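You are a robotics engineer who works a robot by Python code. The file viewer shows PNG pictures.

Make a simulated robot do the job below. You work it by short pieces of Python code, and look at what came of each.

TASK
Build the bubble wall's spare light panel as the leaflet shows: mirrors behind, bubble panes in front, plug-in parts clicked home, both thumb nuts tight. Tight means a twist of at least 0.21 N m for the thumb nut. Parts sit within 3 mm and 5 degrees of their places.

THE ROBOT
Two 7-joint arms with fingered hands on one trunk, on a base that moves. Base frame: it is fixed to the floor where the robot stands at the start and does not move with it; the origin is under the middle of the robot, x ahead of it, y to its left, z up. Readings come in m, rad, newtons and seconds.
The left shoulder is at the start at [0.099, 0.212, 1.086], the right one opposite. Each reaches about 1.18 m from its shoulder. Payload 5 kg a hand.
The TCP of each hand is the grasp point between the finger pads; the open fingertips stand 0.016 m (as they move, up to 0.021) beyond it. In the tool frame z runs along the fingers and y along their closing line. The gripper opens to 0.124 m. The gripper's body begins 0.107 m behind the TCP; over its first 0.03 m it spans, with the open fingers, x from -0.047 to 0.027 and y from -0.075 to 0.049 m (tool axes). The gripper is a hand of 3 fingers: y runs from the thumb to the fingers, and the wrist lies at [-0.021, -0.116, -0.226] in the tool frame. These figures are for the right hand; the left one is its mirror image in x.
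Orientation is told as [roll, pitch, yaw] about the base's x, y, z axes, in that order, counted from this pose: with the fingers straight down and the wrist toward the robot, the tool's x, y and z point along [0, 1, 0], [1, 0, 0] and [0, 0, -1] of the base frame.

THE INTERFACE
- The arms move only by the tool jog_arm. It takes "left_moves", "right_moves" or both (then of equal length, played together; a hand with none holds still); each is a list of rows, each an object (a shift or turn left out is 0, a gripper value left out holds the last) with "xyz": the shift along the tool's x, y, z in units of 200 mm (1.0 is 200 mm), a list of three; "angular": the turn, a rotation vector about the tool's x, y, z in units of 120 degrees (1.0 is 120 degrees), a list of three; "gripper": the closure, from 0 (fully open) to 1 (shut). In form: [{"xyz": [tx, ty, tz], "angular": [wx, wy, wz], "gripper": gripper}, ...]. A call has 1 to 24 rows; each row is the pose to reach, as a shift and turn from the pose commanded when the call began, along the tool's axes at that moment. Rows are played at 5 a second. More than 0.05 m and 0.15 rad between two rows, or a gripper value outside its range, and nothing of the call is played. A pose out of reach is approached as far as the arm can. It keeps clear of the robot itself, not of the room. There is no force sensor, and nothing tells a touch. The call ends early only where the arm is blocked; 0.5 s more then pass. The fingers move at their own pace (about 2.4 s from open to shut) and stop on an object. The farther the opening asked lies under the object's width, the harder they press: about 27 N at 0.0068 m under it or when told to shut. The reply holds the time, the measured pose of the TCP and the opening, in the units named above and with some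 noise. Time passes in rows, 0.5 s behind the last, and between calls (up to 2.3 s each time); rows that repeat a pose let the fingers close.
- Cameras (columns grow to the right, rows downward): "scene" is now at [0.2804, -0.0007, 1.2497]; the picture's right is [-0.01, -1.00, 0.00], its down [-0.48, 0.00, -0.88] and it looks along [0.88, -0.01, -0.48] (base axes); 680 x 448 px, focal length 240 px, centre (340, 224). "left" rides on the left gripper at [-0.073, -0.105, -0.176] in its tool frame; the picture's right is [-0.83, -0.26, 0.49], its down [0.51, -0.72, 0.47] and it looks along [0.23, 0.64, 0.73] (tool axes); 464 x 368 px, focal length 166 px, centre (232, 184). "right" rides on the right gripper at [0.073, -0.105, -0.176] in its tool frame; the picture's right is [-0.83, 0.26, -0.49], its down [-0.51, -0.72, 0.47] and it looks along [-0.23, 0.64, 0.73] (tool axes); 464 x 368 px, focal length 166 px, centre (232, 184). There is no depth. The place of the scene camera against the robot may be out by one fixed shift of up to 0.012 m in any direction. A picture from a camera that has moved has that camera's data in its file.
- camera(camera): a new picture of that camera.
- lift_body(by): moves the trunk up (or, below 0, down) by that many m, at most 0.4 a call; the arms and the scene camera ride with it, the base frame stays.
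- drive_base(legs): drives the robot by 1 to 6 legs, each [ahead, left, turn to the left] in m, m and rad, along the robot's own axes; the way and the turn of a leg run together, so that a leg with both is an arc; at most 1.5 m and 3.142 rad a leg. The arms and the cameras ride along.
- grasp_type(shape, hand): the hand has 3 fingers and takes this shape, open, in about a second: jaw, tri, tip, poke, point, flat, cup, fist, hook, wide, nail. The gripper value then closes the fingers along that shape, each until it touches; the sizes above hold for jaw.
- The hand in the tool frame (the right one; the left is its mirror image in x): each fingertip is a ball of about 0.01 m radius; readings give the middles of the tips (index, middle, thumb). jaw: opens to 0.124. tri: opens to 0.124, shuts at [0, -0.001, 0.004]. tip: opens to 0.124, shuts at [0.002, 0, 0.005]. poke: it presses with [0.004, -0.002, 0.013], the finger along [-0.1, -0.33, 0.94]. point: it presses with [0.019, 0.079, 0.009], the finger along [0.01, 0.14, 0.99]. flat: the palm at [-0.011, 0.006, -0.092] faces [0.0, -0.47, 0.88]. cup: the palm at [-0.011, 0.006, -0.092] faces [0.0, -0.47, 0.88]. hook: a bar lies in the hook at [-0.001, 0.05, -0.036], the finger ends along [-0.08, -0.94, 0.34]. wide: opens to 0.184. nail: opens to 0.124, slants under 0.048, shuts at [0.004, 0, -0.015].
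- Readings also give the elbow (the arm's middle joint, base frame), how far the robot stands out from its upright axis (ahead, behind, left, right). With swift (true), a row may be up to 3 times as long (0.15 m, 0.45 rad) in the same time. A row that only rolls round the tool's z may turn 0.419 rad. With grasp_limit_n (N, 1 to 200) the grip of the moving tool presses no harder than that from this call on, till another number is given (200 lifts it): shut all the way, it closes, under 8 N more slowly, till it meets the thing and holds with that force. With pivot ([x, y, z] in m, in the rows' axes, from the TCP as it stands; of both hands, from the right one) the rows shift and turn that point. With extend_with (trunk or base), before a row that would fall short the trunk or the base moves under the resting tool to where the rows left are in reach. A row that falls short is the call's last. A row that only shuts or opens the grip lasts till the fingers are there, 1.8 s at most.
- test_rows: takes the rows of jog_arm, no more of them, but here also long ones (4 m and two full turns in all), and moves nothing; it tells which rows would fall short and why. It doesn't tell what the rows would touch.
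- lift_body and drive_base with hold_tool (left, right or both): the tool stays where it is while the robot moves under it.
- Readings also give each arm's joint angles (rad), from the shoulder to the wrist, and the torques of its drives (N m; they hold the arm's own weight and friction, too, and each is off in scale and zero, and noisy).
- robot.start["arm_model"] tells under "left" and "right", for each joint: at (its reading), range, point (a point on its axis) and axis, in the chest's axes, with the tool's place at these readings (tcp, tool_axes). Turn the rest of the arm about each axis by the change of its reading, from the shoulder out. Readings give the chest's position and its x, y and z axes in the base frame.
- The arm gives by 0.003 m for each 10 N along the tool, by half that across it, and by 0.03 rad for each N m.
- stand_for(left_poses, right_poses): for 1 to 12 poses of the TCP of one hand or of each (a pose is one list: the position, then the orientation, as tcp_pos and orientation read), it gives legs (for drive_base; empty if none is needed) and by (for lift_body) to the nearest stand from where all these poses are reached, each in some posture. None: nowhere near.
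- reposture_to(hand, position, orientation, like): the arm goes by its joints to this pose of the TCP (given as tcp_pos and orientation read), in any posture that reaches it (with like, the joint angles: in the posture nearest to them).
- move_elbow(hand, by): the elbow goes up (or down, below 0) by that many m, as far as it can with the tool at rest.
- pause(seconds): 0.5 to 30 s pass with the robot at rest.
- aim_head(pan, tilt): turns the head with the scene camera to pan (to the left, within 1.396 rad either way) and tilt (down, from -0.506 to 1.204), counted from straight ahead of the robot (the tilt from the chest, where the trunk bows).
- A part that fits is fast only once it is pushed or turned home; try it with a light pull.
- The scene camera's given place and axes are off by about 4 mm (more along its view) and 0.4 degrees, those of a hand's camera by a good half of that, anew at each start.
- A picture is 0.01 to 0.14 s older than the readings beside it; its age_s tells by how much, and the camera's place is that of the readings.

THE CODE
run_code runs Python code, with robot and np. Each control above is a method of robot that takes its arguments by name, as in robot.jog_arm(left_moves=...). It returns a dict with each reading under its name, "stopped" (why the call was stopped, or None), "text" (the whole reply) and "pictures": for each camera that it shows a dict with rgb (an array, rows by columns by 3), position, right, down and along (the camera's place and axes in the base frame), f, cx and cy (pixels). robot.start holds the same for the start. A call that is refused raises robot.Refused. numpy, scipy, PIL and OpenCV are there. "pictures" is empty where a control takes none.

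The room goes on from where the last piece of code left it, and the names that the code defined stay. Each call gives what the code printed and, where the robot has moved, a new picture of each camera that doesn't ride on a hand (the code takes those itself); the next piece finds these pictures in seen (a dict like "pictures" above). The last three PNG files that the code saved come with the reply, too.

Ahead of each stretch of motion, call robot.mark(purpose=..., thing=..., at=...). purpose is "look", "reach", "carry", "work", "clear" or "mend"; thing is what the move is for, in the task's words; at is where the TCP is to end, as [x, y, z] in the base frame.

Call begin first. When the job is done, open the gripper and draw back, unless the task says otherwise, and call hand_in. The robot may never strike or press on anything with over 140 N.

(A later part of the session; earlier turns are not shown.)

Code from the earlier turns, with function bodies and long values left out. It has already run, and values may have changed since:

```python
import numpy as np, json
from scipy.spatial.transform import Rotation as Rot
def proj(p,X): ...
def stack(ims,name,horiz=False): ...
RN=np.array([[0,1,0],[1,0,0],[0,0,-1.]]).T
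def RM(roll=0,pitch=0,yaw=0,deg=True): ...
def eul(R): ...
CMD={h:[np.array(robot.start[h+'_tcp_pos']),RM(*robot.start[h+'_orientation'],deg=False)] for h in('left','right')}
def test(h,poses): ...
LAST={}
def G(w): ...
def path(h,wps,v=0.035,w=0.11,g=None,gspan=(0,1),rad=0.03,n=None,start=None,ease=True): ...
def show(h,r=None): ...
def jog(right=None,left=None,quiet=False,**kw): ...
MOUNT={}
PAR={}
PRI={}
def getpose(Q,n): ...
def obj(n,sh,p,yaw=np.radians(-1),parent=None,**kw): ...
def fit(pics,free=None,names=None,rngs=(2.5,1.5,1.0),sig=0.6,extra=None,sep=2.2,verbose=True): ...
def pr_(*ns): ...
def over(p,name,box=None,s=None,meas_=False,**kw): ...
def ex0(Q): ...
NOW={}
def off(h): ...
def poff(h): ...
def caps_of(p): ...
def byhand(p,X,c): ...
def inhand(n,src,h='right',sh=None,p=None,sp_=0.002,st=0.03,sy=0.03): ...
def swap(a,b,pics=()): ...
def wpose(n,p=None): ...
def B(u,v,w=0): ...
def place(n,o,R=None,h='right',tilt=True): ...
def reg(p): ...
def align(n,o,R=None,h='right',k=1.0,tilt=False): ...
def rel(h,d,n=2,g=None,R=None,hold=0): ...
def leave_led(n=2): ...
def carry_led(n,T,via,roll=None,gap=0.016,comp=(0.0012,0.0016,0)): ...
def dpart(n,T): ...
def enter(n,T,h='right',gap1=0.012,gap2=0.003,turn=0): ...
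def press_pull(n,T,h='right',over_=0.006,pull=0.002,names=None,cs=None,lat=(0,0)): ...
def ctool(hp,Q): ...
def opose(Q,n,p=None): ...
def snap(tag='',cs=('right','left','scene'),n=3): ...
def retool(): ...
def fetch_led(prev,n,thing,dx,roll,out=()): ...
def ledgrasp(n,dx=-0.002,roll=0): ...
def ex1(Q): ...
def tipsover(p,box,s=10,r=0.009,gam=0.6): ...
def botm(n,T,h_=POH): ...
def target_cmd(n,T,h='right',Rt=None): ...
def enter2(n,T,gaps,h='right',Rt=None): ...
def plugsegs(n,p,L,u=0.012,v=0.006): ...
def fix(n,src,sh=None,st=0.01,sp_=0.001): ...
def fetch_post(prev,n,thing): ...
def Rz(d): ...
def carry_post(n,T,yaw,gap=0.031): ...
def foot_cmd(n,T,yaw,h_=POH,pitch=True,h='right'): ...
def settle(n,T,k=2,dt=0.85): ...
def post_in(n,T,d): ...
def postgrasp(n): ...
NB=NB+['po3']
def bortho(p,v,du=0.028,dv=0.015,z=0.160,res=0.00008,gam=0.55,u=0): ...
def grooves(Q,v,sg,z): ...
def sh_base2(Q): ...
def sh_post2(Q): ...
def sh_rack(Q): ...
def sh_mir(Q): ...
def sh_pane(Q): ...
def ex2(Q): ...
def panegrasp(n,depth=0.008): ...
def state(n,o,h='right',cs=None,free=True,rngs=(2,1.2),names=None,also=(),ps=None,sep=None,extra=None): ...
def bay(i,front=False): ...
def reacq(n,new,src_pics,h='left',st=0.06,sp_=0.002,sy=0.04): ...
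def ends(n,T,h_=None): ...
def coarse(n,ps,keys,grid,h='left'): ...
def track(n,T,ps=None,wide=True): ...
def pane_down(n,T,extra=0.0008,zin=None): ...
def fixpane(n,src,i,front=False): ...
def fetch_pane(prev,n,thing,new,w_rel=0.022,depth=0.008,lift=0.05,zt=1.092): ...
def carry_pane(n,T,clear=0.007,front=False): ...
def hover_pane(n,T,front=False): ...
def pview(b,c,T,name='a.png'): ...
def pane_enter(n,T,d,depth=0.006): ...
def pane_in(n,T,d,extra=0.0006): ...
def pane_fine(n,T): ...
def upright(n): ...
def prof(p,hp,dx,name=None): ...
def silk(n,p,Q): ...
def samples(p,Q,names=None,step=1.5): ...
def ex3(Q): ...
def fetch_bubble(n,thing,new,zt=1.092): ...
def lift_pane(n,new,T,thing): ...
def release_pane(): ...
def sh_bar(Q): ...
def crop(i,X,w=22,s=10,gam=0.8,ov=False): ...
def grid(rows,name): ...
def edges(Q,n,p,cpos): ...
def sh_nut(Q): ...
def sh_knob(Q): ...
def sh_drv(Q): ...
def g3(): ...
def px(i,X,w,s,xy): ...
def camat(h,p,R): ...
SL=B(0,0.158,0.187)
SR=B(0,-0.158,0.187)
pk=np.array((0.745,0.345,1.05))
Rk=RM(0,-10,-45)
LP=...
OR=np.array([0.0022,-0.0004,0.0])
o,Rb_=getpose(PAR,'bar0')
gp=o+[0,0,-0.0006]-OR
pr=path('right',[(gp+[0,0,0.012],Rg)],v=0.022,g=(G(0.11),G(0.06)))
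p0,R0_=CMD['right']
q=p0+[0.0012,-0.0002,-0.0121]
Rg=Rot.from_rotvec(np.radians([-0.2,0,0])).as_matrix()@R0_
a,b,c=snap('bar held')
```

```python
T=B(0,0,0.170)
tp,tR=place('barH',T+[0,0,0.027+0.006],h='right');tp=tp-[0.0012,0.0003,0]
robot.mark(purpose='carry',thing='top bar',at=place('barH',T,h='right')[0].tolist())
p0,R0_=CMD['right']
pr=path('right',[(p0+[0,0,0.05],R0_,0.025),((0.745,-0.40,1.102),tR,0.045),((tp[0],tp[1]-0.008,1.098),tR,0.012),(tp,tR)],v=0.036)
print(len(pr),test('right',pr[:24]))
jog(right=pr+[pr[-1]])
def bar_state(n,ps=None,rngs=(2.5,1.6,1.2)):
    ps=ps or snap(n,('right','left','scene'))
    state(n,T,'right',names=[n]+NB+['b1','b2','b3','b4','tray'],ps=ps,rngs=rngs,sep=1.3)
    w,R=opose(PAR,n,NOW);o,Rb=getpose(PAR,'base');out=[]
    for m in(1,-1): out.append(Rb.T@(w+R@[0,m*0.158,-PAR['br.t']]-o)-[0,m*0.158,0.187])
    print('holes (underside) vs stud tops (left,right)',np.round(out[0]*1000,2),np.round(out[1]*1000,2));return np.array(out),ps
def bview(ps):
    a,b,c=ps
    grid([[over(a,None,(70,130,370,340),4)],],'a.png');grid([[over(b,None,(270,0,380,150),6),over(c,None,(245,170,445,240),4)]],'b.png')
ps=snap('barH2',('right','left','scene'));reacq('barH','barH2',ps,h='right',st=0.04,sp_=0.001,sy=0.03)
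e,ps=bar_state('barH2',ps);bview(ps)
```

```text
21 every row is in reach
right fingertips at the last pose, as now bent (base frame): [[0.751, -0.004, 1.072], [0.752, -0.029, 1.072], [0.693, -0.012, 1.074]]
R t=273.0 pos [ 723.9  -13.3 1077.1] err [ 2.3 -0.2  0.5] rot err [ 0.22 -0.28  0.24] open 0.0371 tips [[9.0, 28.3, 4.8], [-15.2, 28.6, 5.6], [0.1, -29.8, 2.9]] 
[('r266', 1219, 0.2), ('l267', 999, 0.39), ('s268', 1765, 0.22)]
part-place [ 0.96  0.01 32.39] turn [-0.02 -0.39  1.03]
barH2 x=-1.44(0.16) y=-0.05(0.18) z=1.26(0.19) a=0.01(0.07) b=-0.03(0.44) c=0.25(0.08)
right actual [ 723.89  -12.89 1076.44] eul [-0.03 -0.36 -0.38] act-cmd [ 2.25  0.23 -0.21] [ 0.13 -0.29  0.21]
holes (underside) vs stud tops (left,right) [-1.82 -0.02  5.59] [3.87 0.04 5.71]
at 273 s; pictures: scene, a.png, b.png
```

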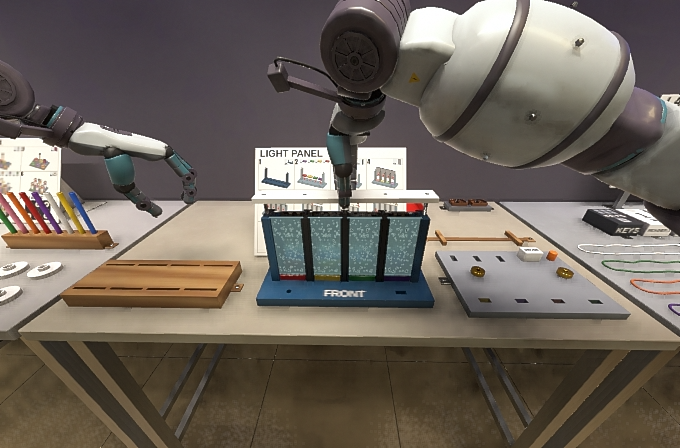

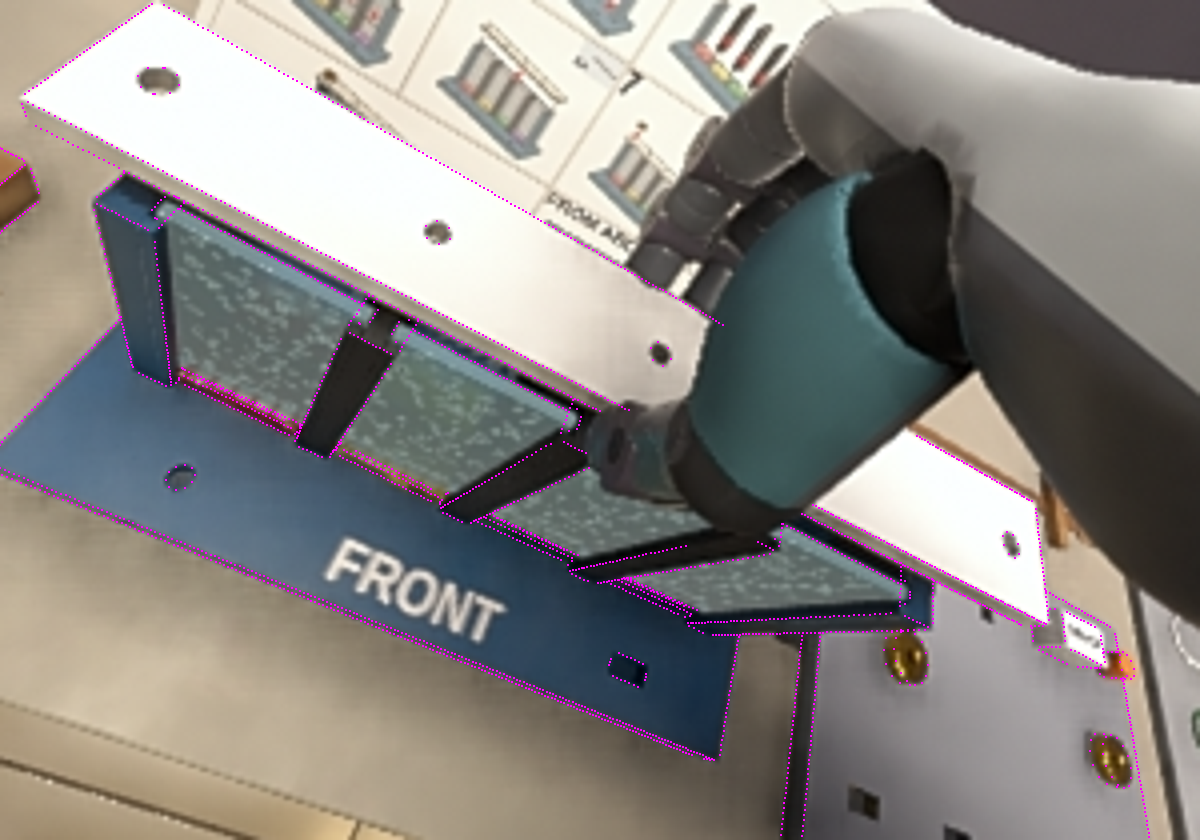

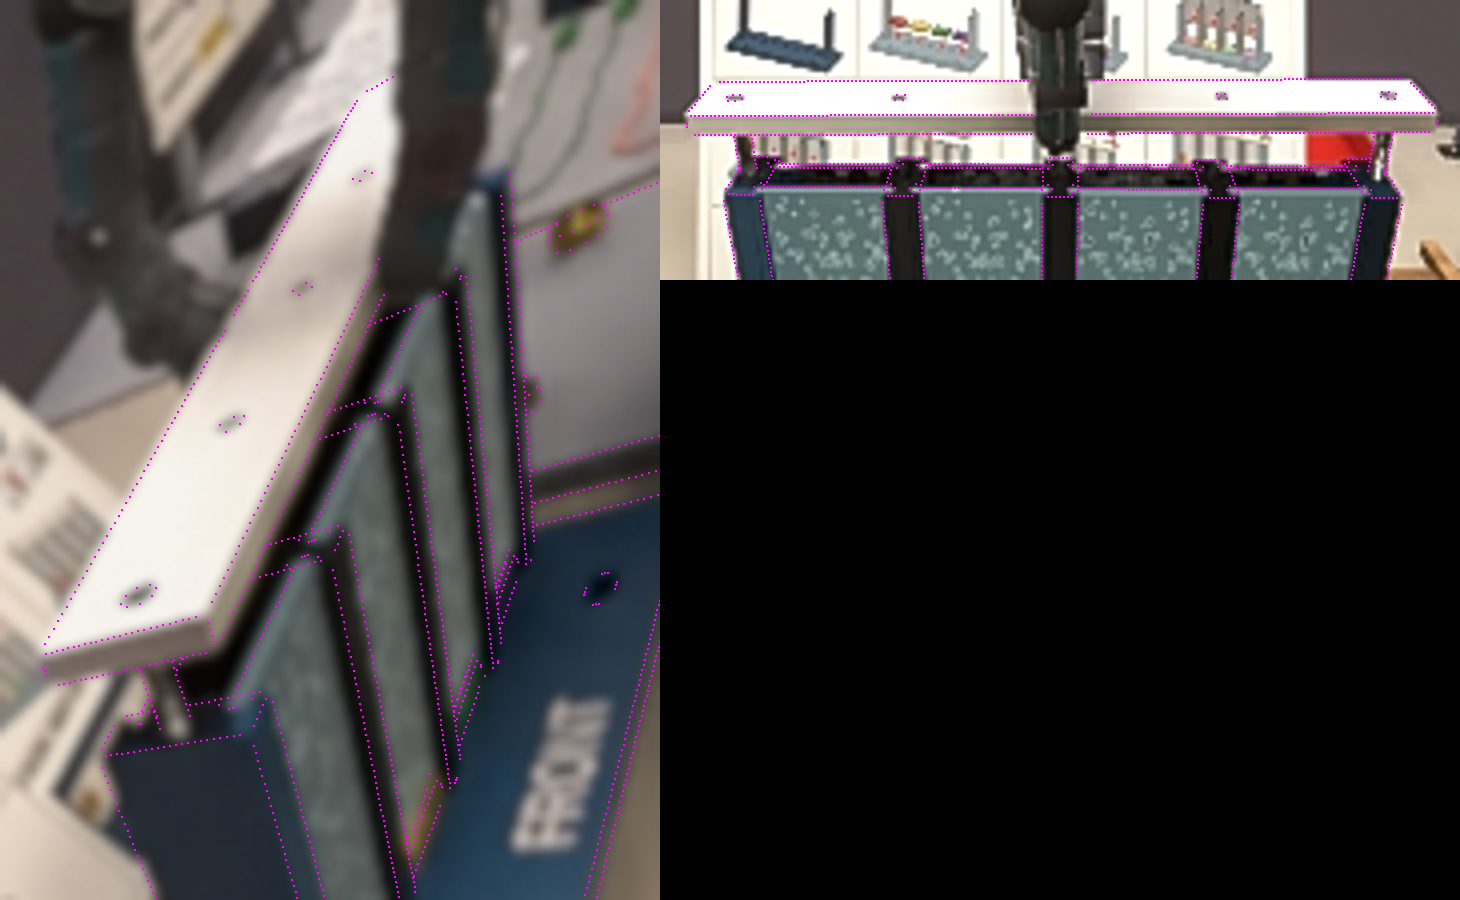

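```python
jog(right=enter2('barH2',T,[0.027+0.004,0.027+0.002],h='right'))
e,ps=bar_state('barH2',rngs=(2,1.2));bview(ps)
```

```text
R t=273.8 pos [ 723.1  -13.4 1072.7] err [ 2.4 -0.3 -0.5] rot err [ 0.2  -0.15  0.3 ] open 0.0371 tips [[9.0, 28.3, 4.8], [-15.2, 28.6, 5.6], [0.1, -29.8, 2.9]] 
[('r269', 1217, 0.19), ('l270', 987, 0.38), ('s271', 1760, 0.23)]
part-place [ 0.02 -0.71 29.75] turn [-0.03  0.12  0.02]
barH2 x=-1.39(0.16) y=0.02(0.18) z=1.18(0.19) a=-0.04(0.08) b=-0.01(0.44) c=0.24(0.07)
right actual [ 722.88  -13.68 1073.86] eul [ 0.01  0.14 -1.39] act-cmd [ 2.2  -0.54  0.61] [ 0.15 -0.19  0.23]
holes (underside) vs stud tops (left,right) [-0.05 -0.71  2.92] [ 0.05 -0.71  3.1 ]
at 274 s; pictures: scene, a.png, b.png
```

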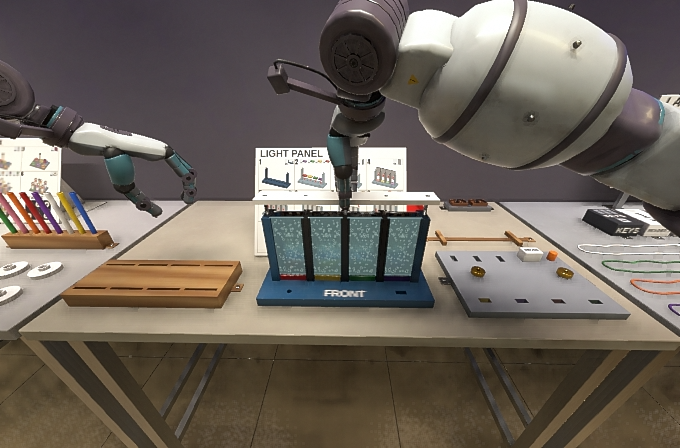

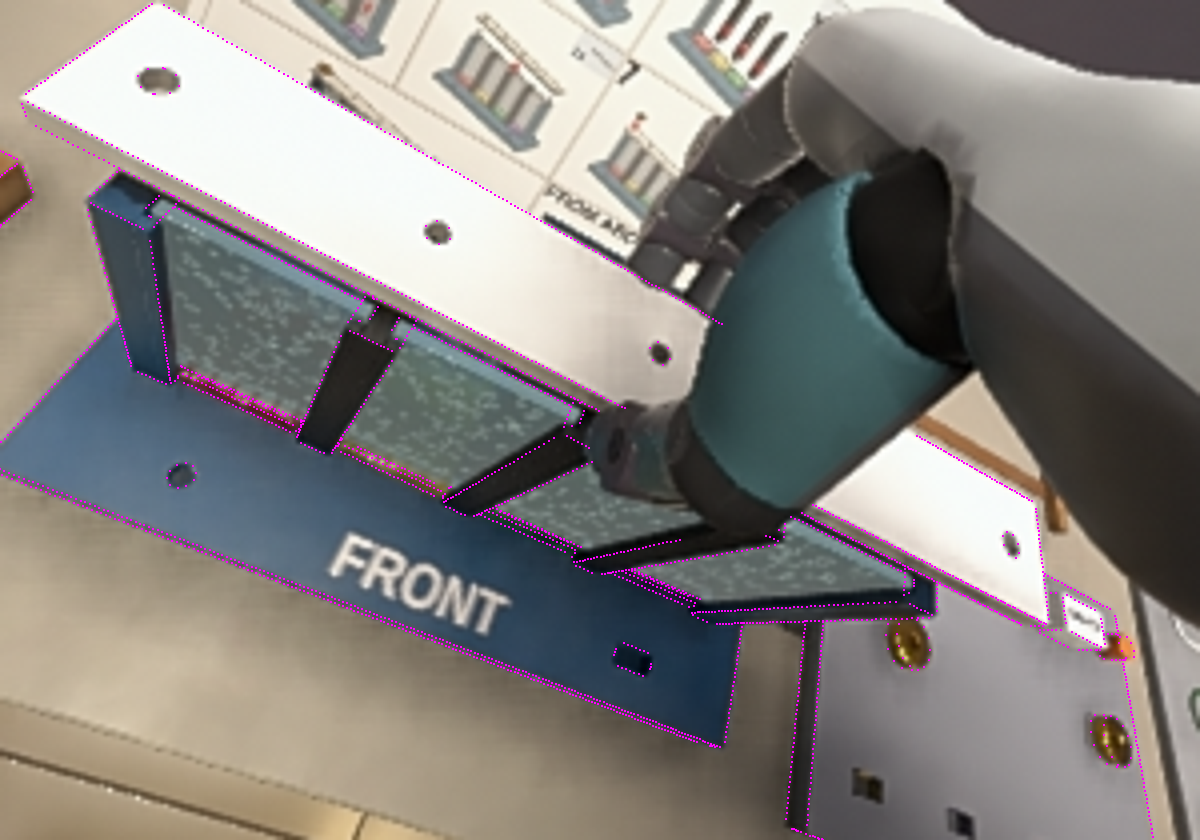

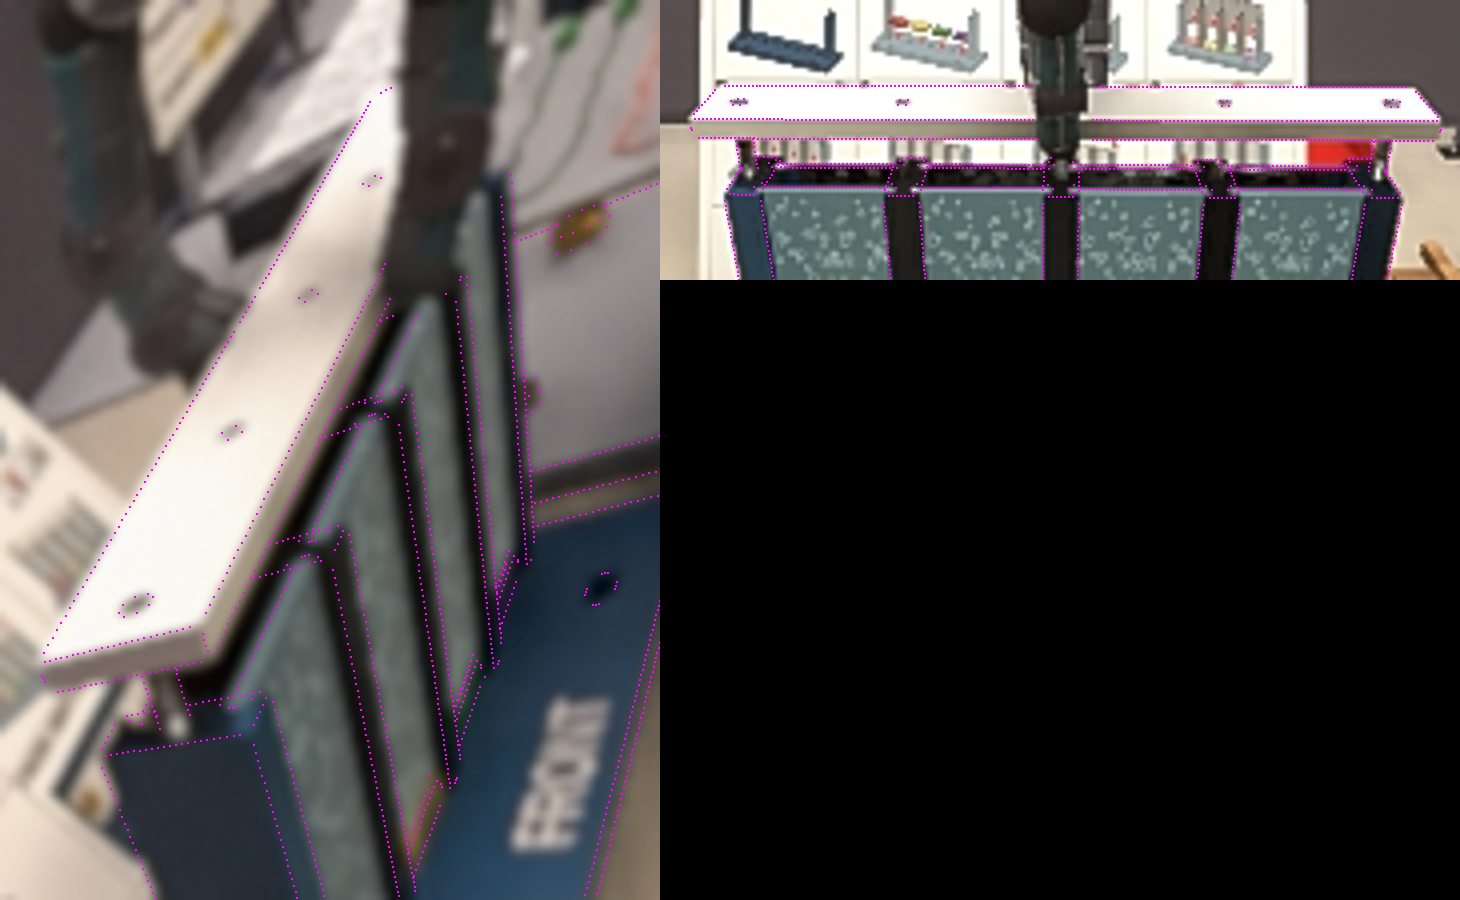

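```python
p0,R0_=CMD['right'];l0=off('right')[0][2]
jog(right=[(p0+[0,0.0005,z],R0_,None) for z in(-0.001,-0.003,-0.005,-0.007)])
e,ps=bar_state('barH2',rngs=(2.5,1.5,1.2));bview(ps);print('lag change',(off('right')[0][2]-l0)*1000)
```

```text
R t=275.0 pos [ 723.4  -12.5 1067.2] err [2.7 0.1 1. ] rot err [ 0.2  -0.15  0.3 ] open 0.0371 tips [[9.0, 28.3, 4.8], [-15.2, 28.6, 5.6], [0.1, -29.8, 2.9]] 
[('r272', 1118, 0.18), ('l273', 957, 0.33), ('s274', 1705, 0.22)]
part-place [-0.46  0.25 23.16] turn [0.04 0.28 0.01]
barH2 x=-1.37(0.15) y=-0.03(0.18) z=1.16(0.18) a=0.02(0.07) b=0.19(0.43) c=0.26(0.07)
right actual [ 722.41  -12.66 1067.29] eul [ 0.02  0.09 -1.41] act-cmd [ 1.74 -0.03  1.05] [ 0.16 -0.23  0.2 ]
holes (underside) vs stud tops (left,right) [-0.52  0.26 -3.46] [-0.48  0.26 -3.69]
lag change 0.43736913951009093
at 275 s; pictures: scene, a.png, b.png
```

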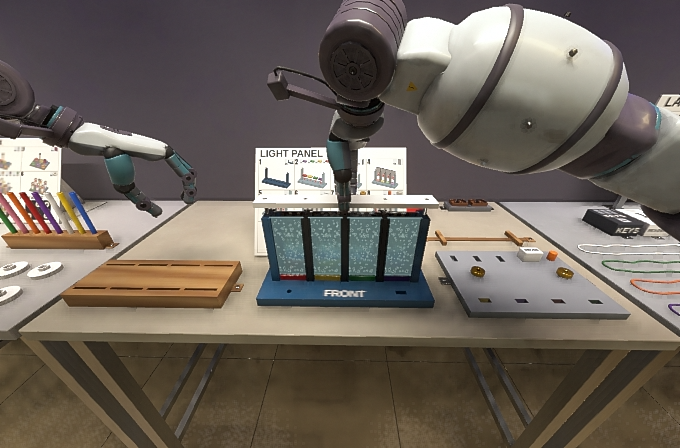

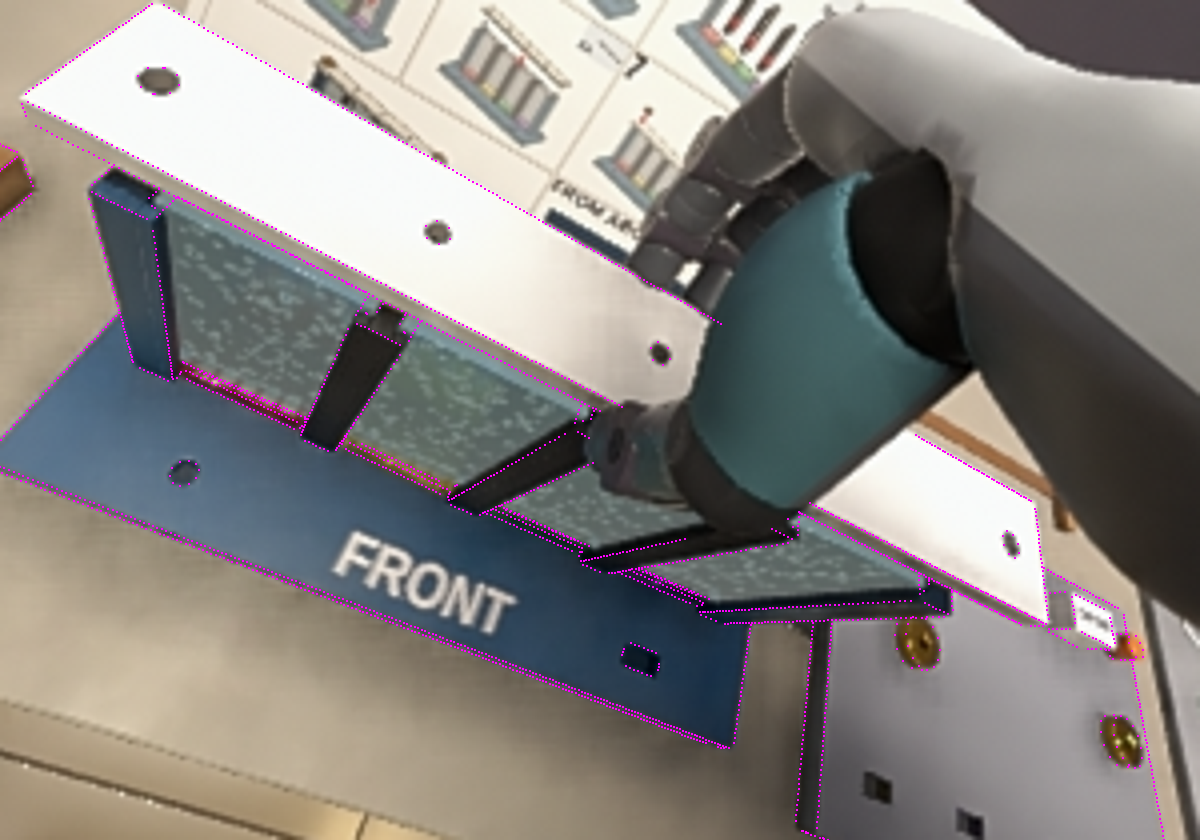

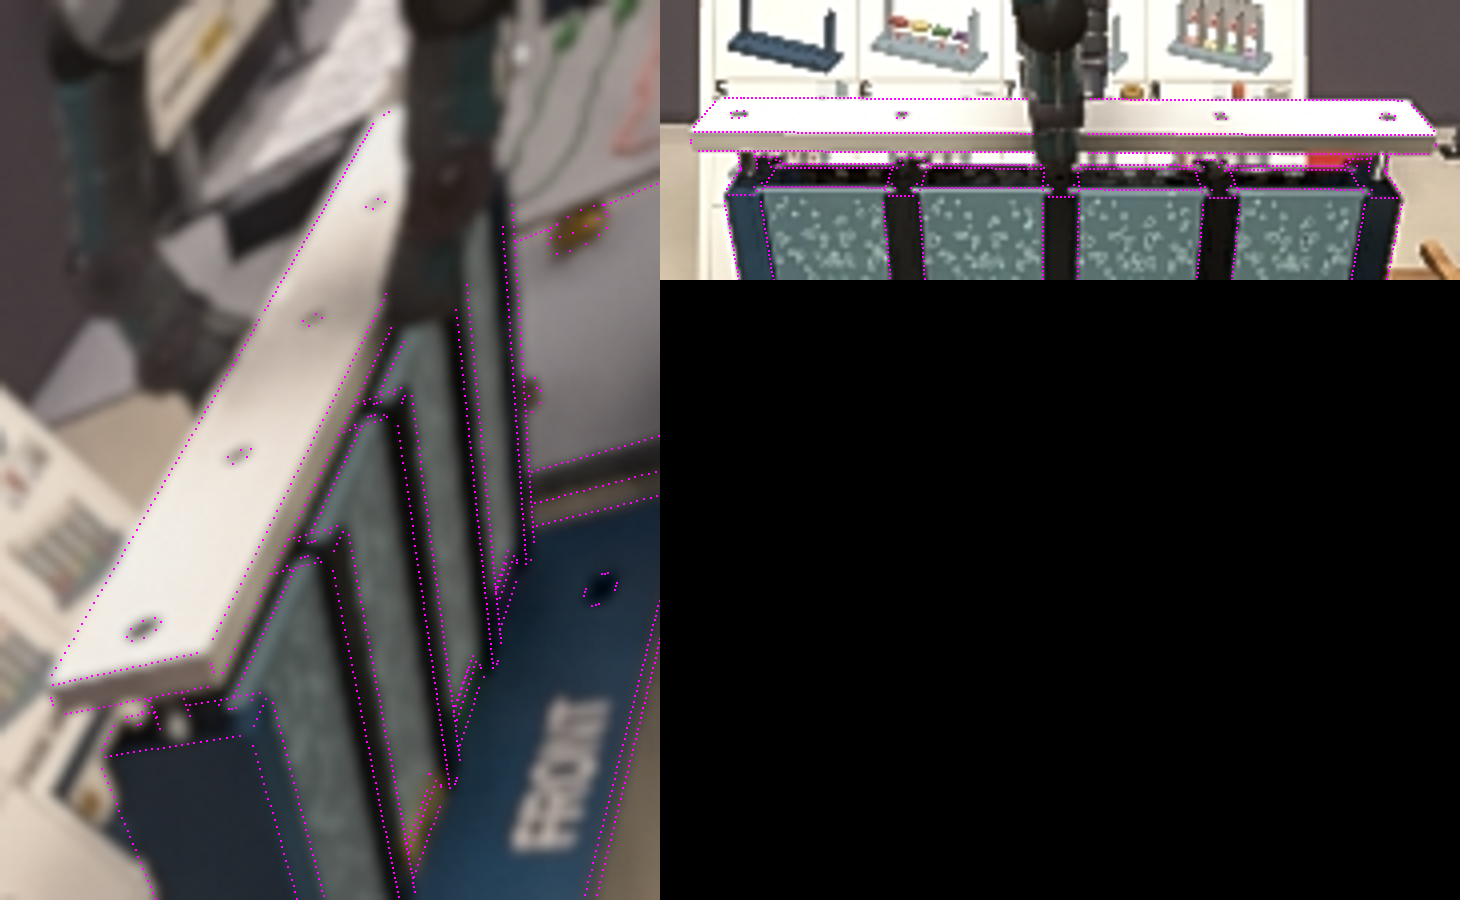

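```python
p0,R0_=CMD['right'];l0=off('right')[0][2]
jog(right=[(p0+[0.0003,-0.0001,z],R0_,None) for z in(-0.004,-0.009,-0.013,-0.016,-0.0185,-0.0205)])
e,ps=bar_state('barH2',rngs=(2.5,1.5,1.2));bview(ps);print('lag change',(off('right')[0][2]-l0)*1000)
```

```text
R t=276.4 pos [ 722.1  -12.  1046.6] err [1.1 0.7 0.9] rot err [ 0.2  -0.1   0.01] open 0.0372 tips [[9.0, 28.3, 4.8], [-15.2, 28.6, 5.6], [0.1, -29.8, 2.9]] 
[('r275', 1092, 0.17), ('l276', 844, 0.3), ('s277', 1551, 0.2)]
part-place [-0.39  0.37  2.5 ] turn [-0.41  0.32 -0.14]
barH2 x=-1.46(0.16) y=-0.21(0.19) z=1.22(0.20) a=-0.42(0.08) b=0.11(0.45) c=0.44(0.08)
right actual [ 722.57  -12.38 1046.56] eul [ 0.    0.21 -1.75] act-cmd [1.59 0.36 0.82] [ 0.14 -0.12 -0.14]
holes (underside) vs stud tops (left,right) [ -0.06   0.29 -25.39] [ -0.84   0.3  -23.1 ]
lag change -0.23127628275521062
at 276 s; pictures: scene, a.png, b.png
```

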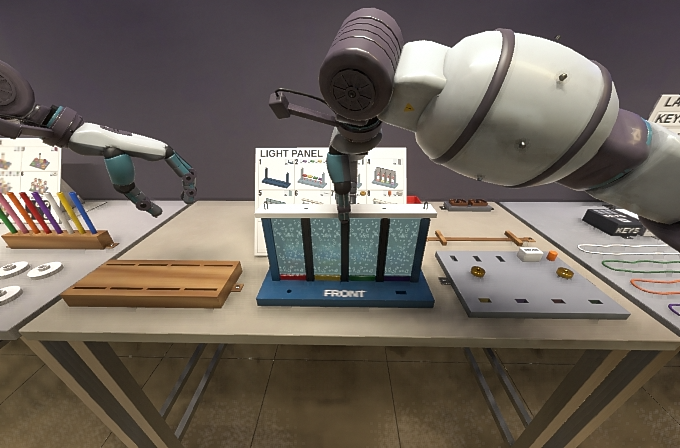

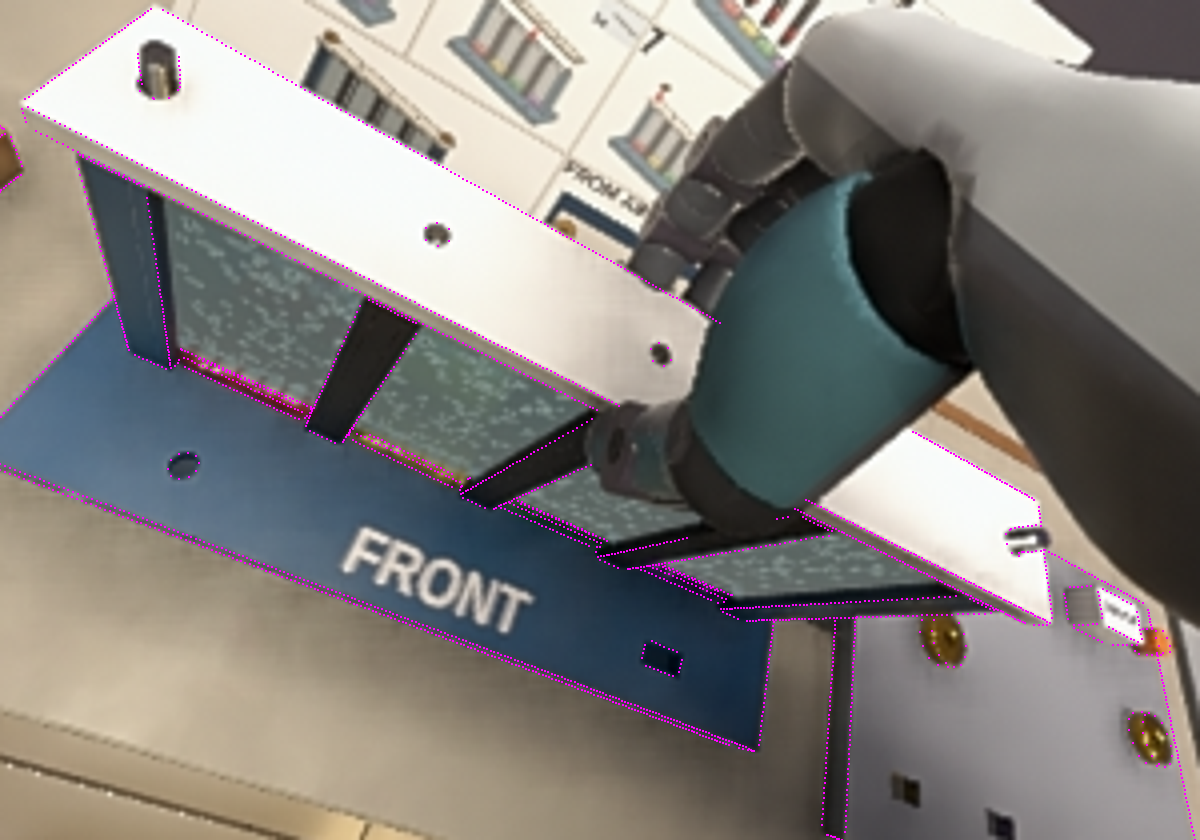

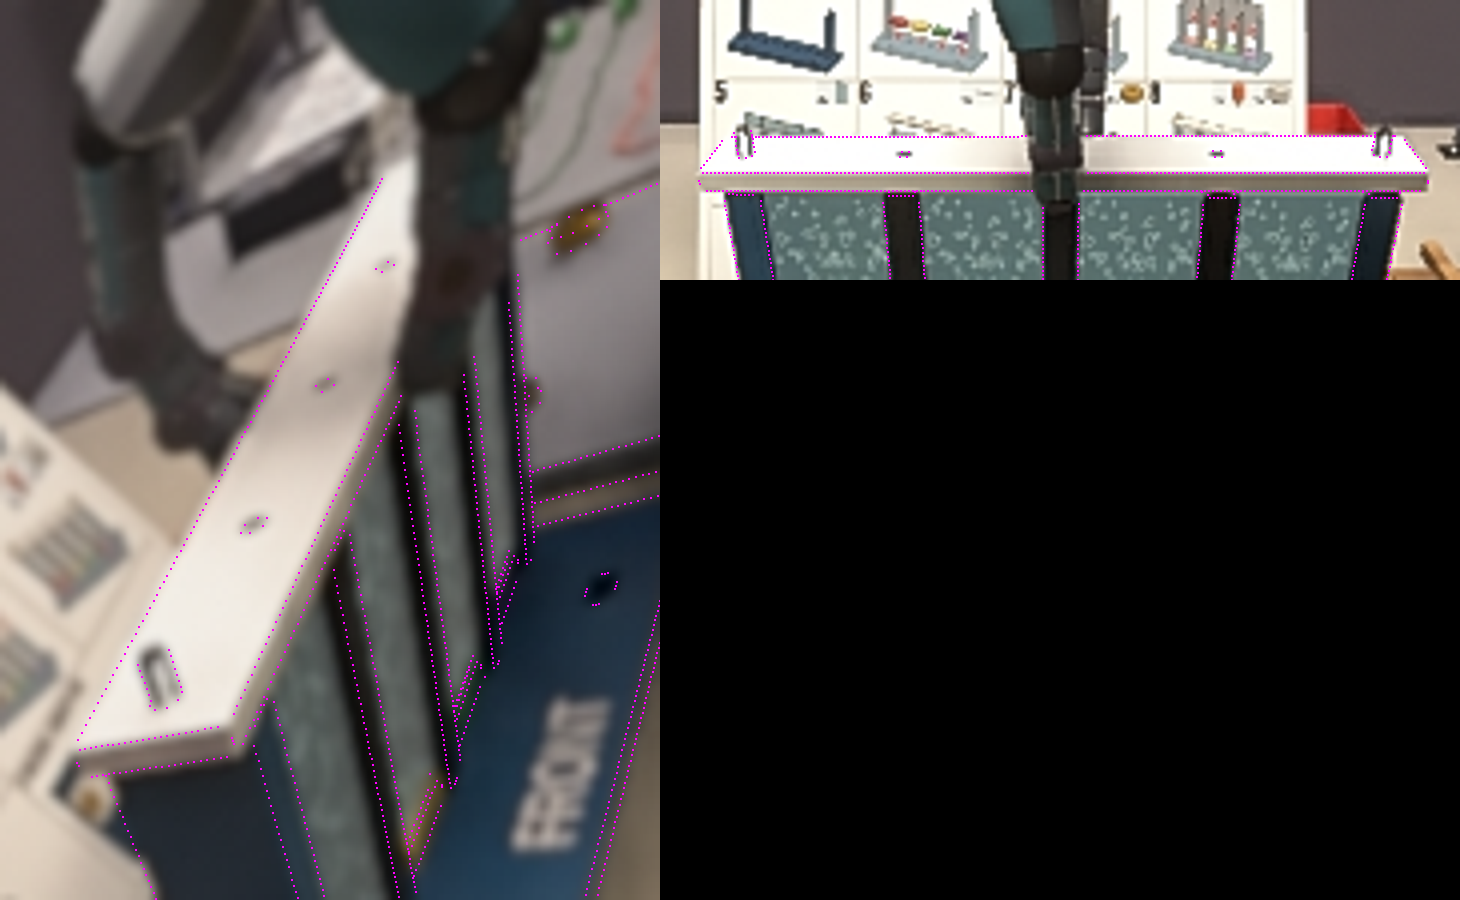

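```python
p0,R0_=CMD['right'];l0=off('right')[0][2]
robot.mark(purpose='work',thing='top bar',at=(p0+[0,0,-0.0025]).tolist())
jog(right=[(p0+[0.0002,0,z],R0_,None) for z in(-0.002,-0.004,-0.0055)])
e,ps=bar_state('barH2',rngs=(2.5,1.5,1.2));bview(ps);print('lag change',(off('right')[0][2]-l0)*1000)
```

```text
R t=277.2 pos [ 722.1  -11.9 1043.5] err [0.9 0.8 3.3] rot err [ 0.25 -0.39 -0.16] open 0.0375 tips [[9.4, 26.7, 5.4], [-15.2, 28.3, 3.5], [0.1, -29.8, 2.9]] 
[('r278', 1186, 0.18), ('l279', 868, 0.32), ('s280', 1560, 0.22)]
part-place [-1.    0.39  0.12] turn [-0.03 -0.25 -0.01]
barH2 x=-1.50(0.16) y=-0.32(0.18) z=1.65(0.19) a=-0.09(0.08) b=-0.21(0.46) c=0.60(0.08)
right actual [ 722.01  -12.23 1043.77] eul [ 0.07 -0.04 -1.77] act-cmd [0.84 0.5  3.52] [ 0.2  -0.37 -0.15]
holes (underside) vs stud tops (left,right) [ -0.94   0.38 -26.7 ] [ -0.97   0.38 -26.54]
lag change 2.707597540200224
at 277 s; pictures: scene, a.png, b.png
```

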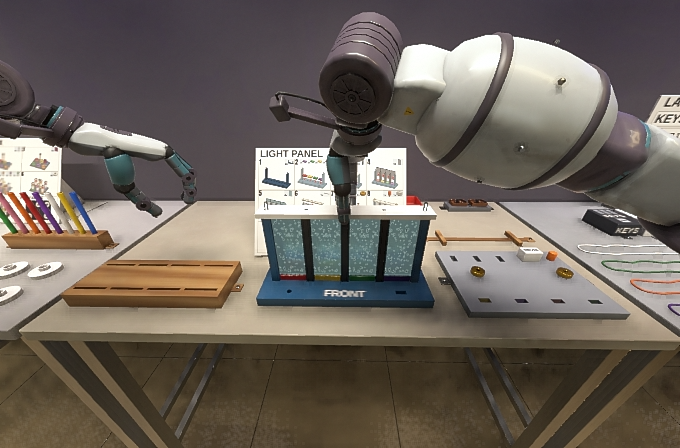

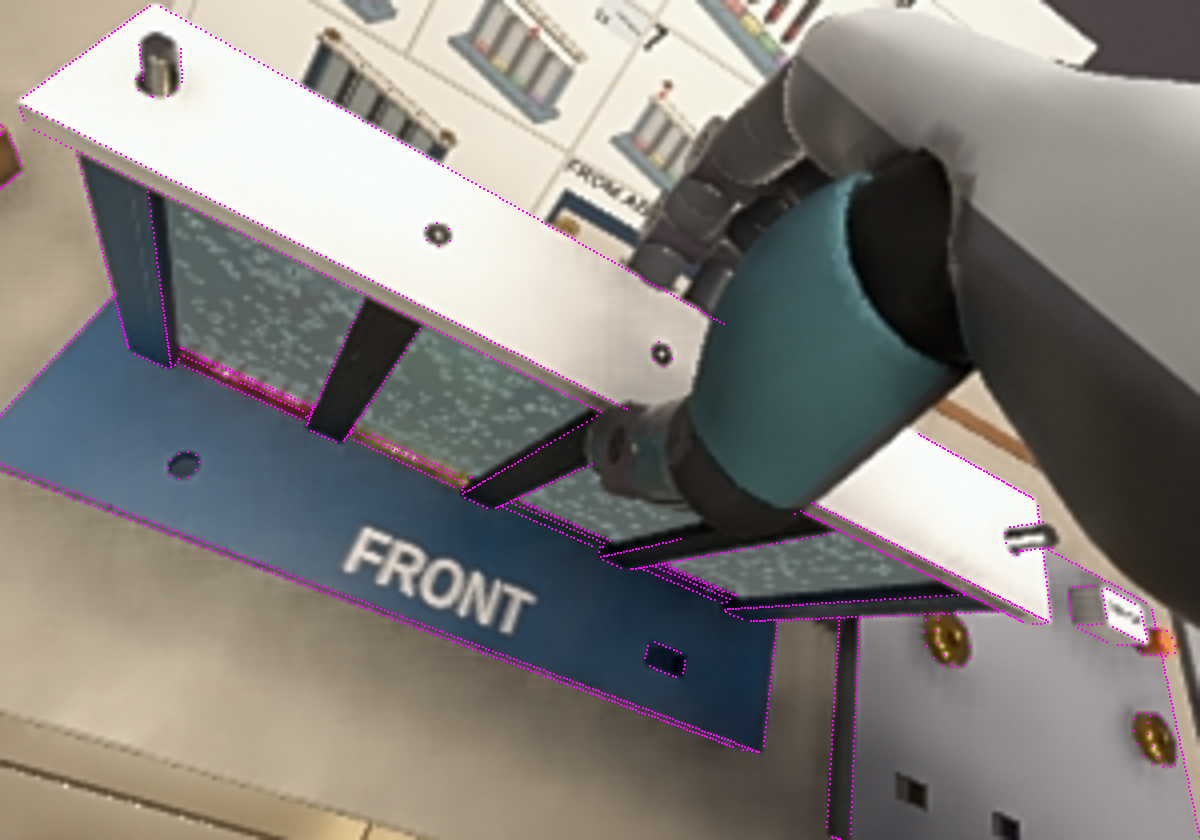

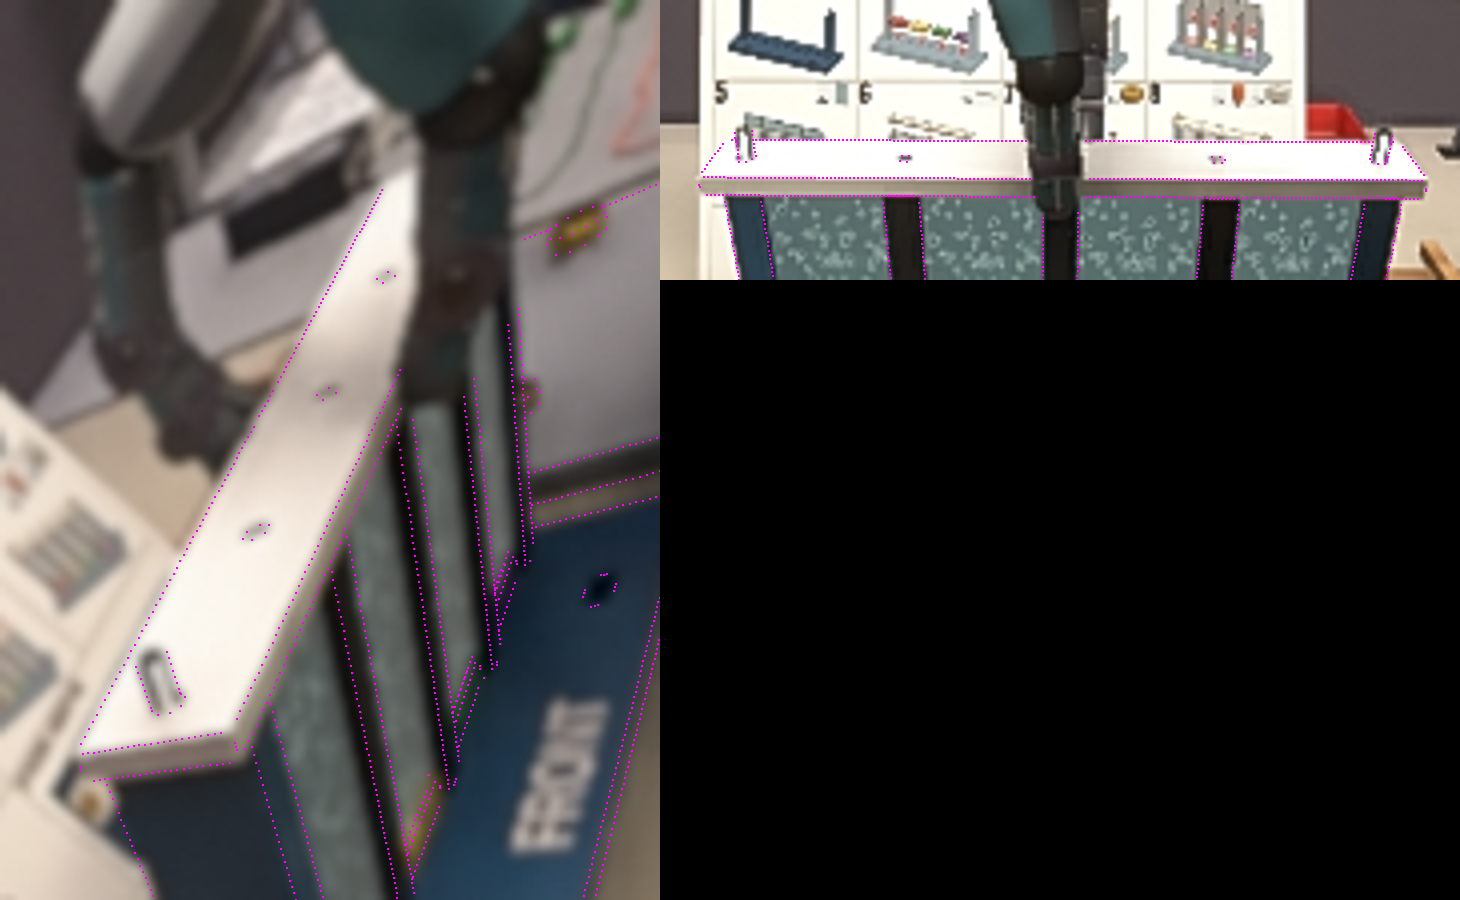

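```python
print(LAST['r']['text'])
def yawrows(h,p,yaws,lean=(0,0),cmd=None):
    p0,R0_=cmd or CMD[h];y0=eul(R0_)[2] if False else np.degrees(np.arctan2((R0_@RN.T)[1,0],(R0_@RN.T)[0,0]))
    return [{'xyz':[float(v) for v in R0_.T@(np.array(p)-p0)/0.2],'angular':[0.,0.,float(-(y-y0)/120)]} for y in yaws]
for v in(-0.158,0.158):
    p=B(0,v,0.192)
    for ys in([0,10,20,30,40,50,60,75,90],list(range(0,-331,-15))):
        r=robot.test_rows(right_moves=yawrows('right',p,ys));print(v,ys,'\n',r['text'])
```

```text
time: 277.2
left_tcp_pos: [0.7455, 0.3474, 1.0497]
left_orientation: [-0.003, -0.17, -0.788]
left_opening: 0.0409
left_shape: jaw
left_fingertips: [[-0.0081, 0.0292, 0.0054], [0.0155, 0.0295, 0.0043], [-0.0007, -0.0309, 0.003]]
left_joint angles: [2.175, 1.25, -1.19, 1.787, 1.836, -1.124, -0.248]
left_joint torques: [30.18, 2.89, 18.37, -1.18, 0.37, 1.97, -0.1]
left_elbow: [0.2792, 0.6557, 1.0985]
right_tcp_pos: [0.7221, -0.0119, 1.0435]
right_orientation: [0.002, -0.001, -0.031]
right_opening: 0.0375
right_shape: jaw
right_fingertips: [[0.0094, 0.0267, 0.0054], [-0.0152, 0.0283, 0.0035], [0.0001, -0.0298, 0.0029]]
right_joint angles: [2.274, 0.571, -1.257, 1.972, -2.021, 1.751, -1.829]
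right_joint torques: [44.6, -5.64, 18.06, -0.89, -0.19, -0.52, -0.49]
right_elbow: [0.5182, -0.4432, 1.1314]
right joints allow a turn about the tool's z of: [5.061, -1.047]
trunk travel left (down, up): [-0.275, 0.288]
robot x, y, heading: [-0.0005, 0.0021, 0.001]
stands out: [0.814, 0.297, 0.739, 0.526]
chest position: [0.0816, -0.0003, 1.1008]
chest axes: [[0.8093, 0.0, -0.5874], [0.0, 1.0, 0.0001], [0.5874, -0.0001, 0.8093]]
head pan, tilt: [-0.007, 0.501]
-0.158 [0, 10, 20, 30, 40, 50, 60, 75, 90] 
 right hand would fall short: row 7, 8, 9 (row 7: joint 7 at its end (1 is at the shoulder); short by 0.0 m and 0.209 rad; another posture of the arm reaches the last pose; with extend_with the robot looks for a place from which the rows are in reach)
right fingertips at the last pose, as now bent (base frame): [[0.711, -0.144, 1.063], [0.735, -0.143, 1.063], [0.72, -0.201, 1.065]]
-0.158 [0, -15, -30, -45, -60, -75, -90, -105, -120, -135, -150, -165, -180, -195, -210, -225, -240, -255, -270, -285, -300, -315, -330] 
 right hand would fall short: row 22, 23 (row 22: joint 1, 7 at its end (1 is at the shoulder); short by 0.001 m and 0.122 rad; another posture of the arm reaches the last pose; with extend_with the robot looks for a place from which the rows are in reach)
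right fingertips at the last pose, as now bent (base frame): [[0.738, -0.149, 1.062], [0.751, -0.17, 1.063], [0.694, -0.186, 1.065]]
0.158 [0, 10, 20, 30, 40, 50, 60, 75, 90] 
 right hand would fall short: row 8, 9 (row 8: joint 7 at its end (1 is at the shoulder); short by 0.001 m and 0.157 rad; another posture of the arm reaches the last pose; with extend_with the robot looks for a place from which the rows are in reach)
right fingertips at the last pose, as now bent (base frame): [[0.717, 0.172, 1.063], [0.741, 0.173, 1.064], [0.726, 0.115, 1.065]]
0.158 [0, -15, -30, -45, -60, -75, -90, -105, -120, -135, -150, -165, -180, -195, -210, -225, -240, -255, -270, -285, -300, -315, -330] 
 right hand would fall short: row 21, 22, 23 (row 21: joint 1, 7 at its end (1 is at the shoulder); short by 0.001 m and 0.07 rad; another posture of the arm reaches the last pose; with extend_with the robot looks for a place from which the rows are in reach)
right fingertips at the last pose, as now bent (base frame): [[0.745, 0.167, 1.063], [0.758, 0.146, 1.064], [0.7, 0.13, 1.065]]
at 277 s; pictures: scene
```

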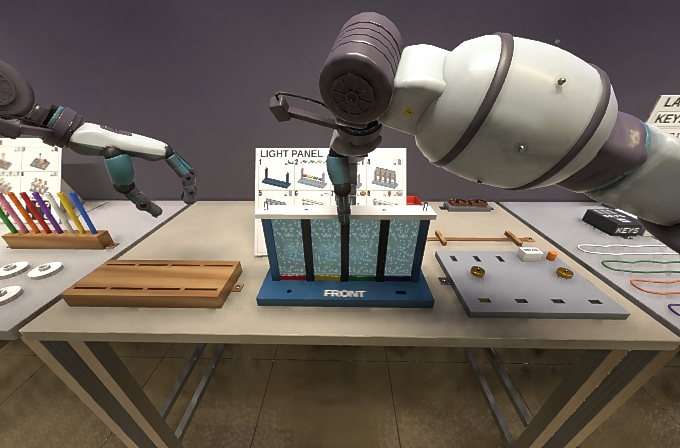

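```python
p0,R0_=CMD['right']
NA=getpose(PAR,'nutA0')[0]
robot.mark(purpose='clear',thing='top bar',at=(p0+[0,0,0.05]).tolist())
R1=RM(0,0,15)
pr=[(p0+[0.0005,0,0.003],R0_,G(0.046)),(p0+[0.0005,0,0.004],R0_,G(0.056))]
pr+=path('right',[(p0+[0.0005,0,0.06],R0_,0.025),((0.715,-0.10,1.105),RM(0,0,4))],v=0.036,start=pr[-1],g=(G(0.06),G(0.08)))
jog(right=pr)
obj('bar',sh_bar,(0,0,0.170),yaw=0,parent='base',sp_=0.001,st=0.005,sy=0.005);swap('barH2','bar')
robot.mark(purpose='reach',thing='thumb nut',at=(NA+[0,0,0.001]).tolist())
LAST['r']=robot.grasp_type(shape='tri',hand='right');show('right')
ps=snap('bar done')
for k in 'xyc': PRI['base.'+k]=(PAR['base.'+k],PRI['base.'+k][1])
print({k:PRI['base.'+k] for k in 'xyzabc'})
fit(ps,free=['bar']+['pic%d'%p['id'] for p in ps],names=['bar','tray','rack']+NB,rngs=(2,1.2),sep=1.3);pr_('bar')
for p in ps: print(p['cam'],[round(PAR['pic%d.%d'%(p['id'],i)]*1000,2) for i in range(6)])
bview(ps)
```

```text
R t=280.1 pos [ 716.9  -99.6 1105.5] err [1.9 0.4 0.5] rot err [-0.04 -0.18  0.13] open 0.0806 tips [[8.6, 50.7, 5.2], [-15.9, 49.5, 4.6], [0.6, -49.5, 4.4]] 
R t=281.0 pos [ 717.1  -99.8 1105.6] err [2.1 0.2 0.6] rot err [-0.04 -0.18  0.13] open 0.1141 tips [[11.9, 70.6, 3.8], [-11.5, 71.2, 5.1], [0.9, -70.9, 2.0]] 
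{'x': (np.float64(0.7214889799786507), 0.005), 'y': (np.float64(-0.012919037753208308), 0.005), 'z': (0.8762, 0.005), 'a': (0.0, 1e-05), 'b': (0.0, 1e-05), 'c': (np.float64(-0.02029704913984625), 0.02)}
[('r281', 1184, 0.17), ('l282', 1375, 0.3), ('s283', 1990, 0.21)]
bar x=-0.28(0.21) y=0.53(0.22) z=170.14(0.21) a=-0.04(0.08) b=-0.07(0.25) c=-0.04(0.09)
right [np.float64(0.29), np.float64(-0.2), np.float64(0.5), np.float64(-0.47), np.float64(0.48), np.float64(-0.24)]
left [np.float64(0.39), np.float64(-0.68), np.float64(0.45), np.float64(0.79), np.float64(0.35), np.float64(1.01)]
scene [np.float64(-0.05), np.float64(0.01), np.float64(-0.01), np.float64(-0.09), np.float64(0.03), np.float64(-0.01)]
at 282 s; pictures: scene, a.png, b.png
```

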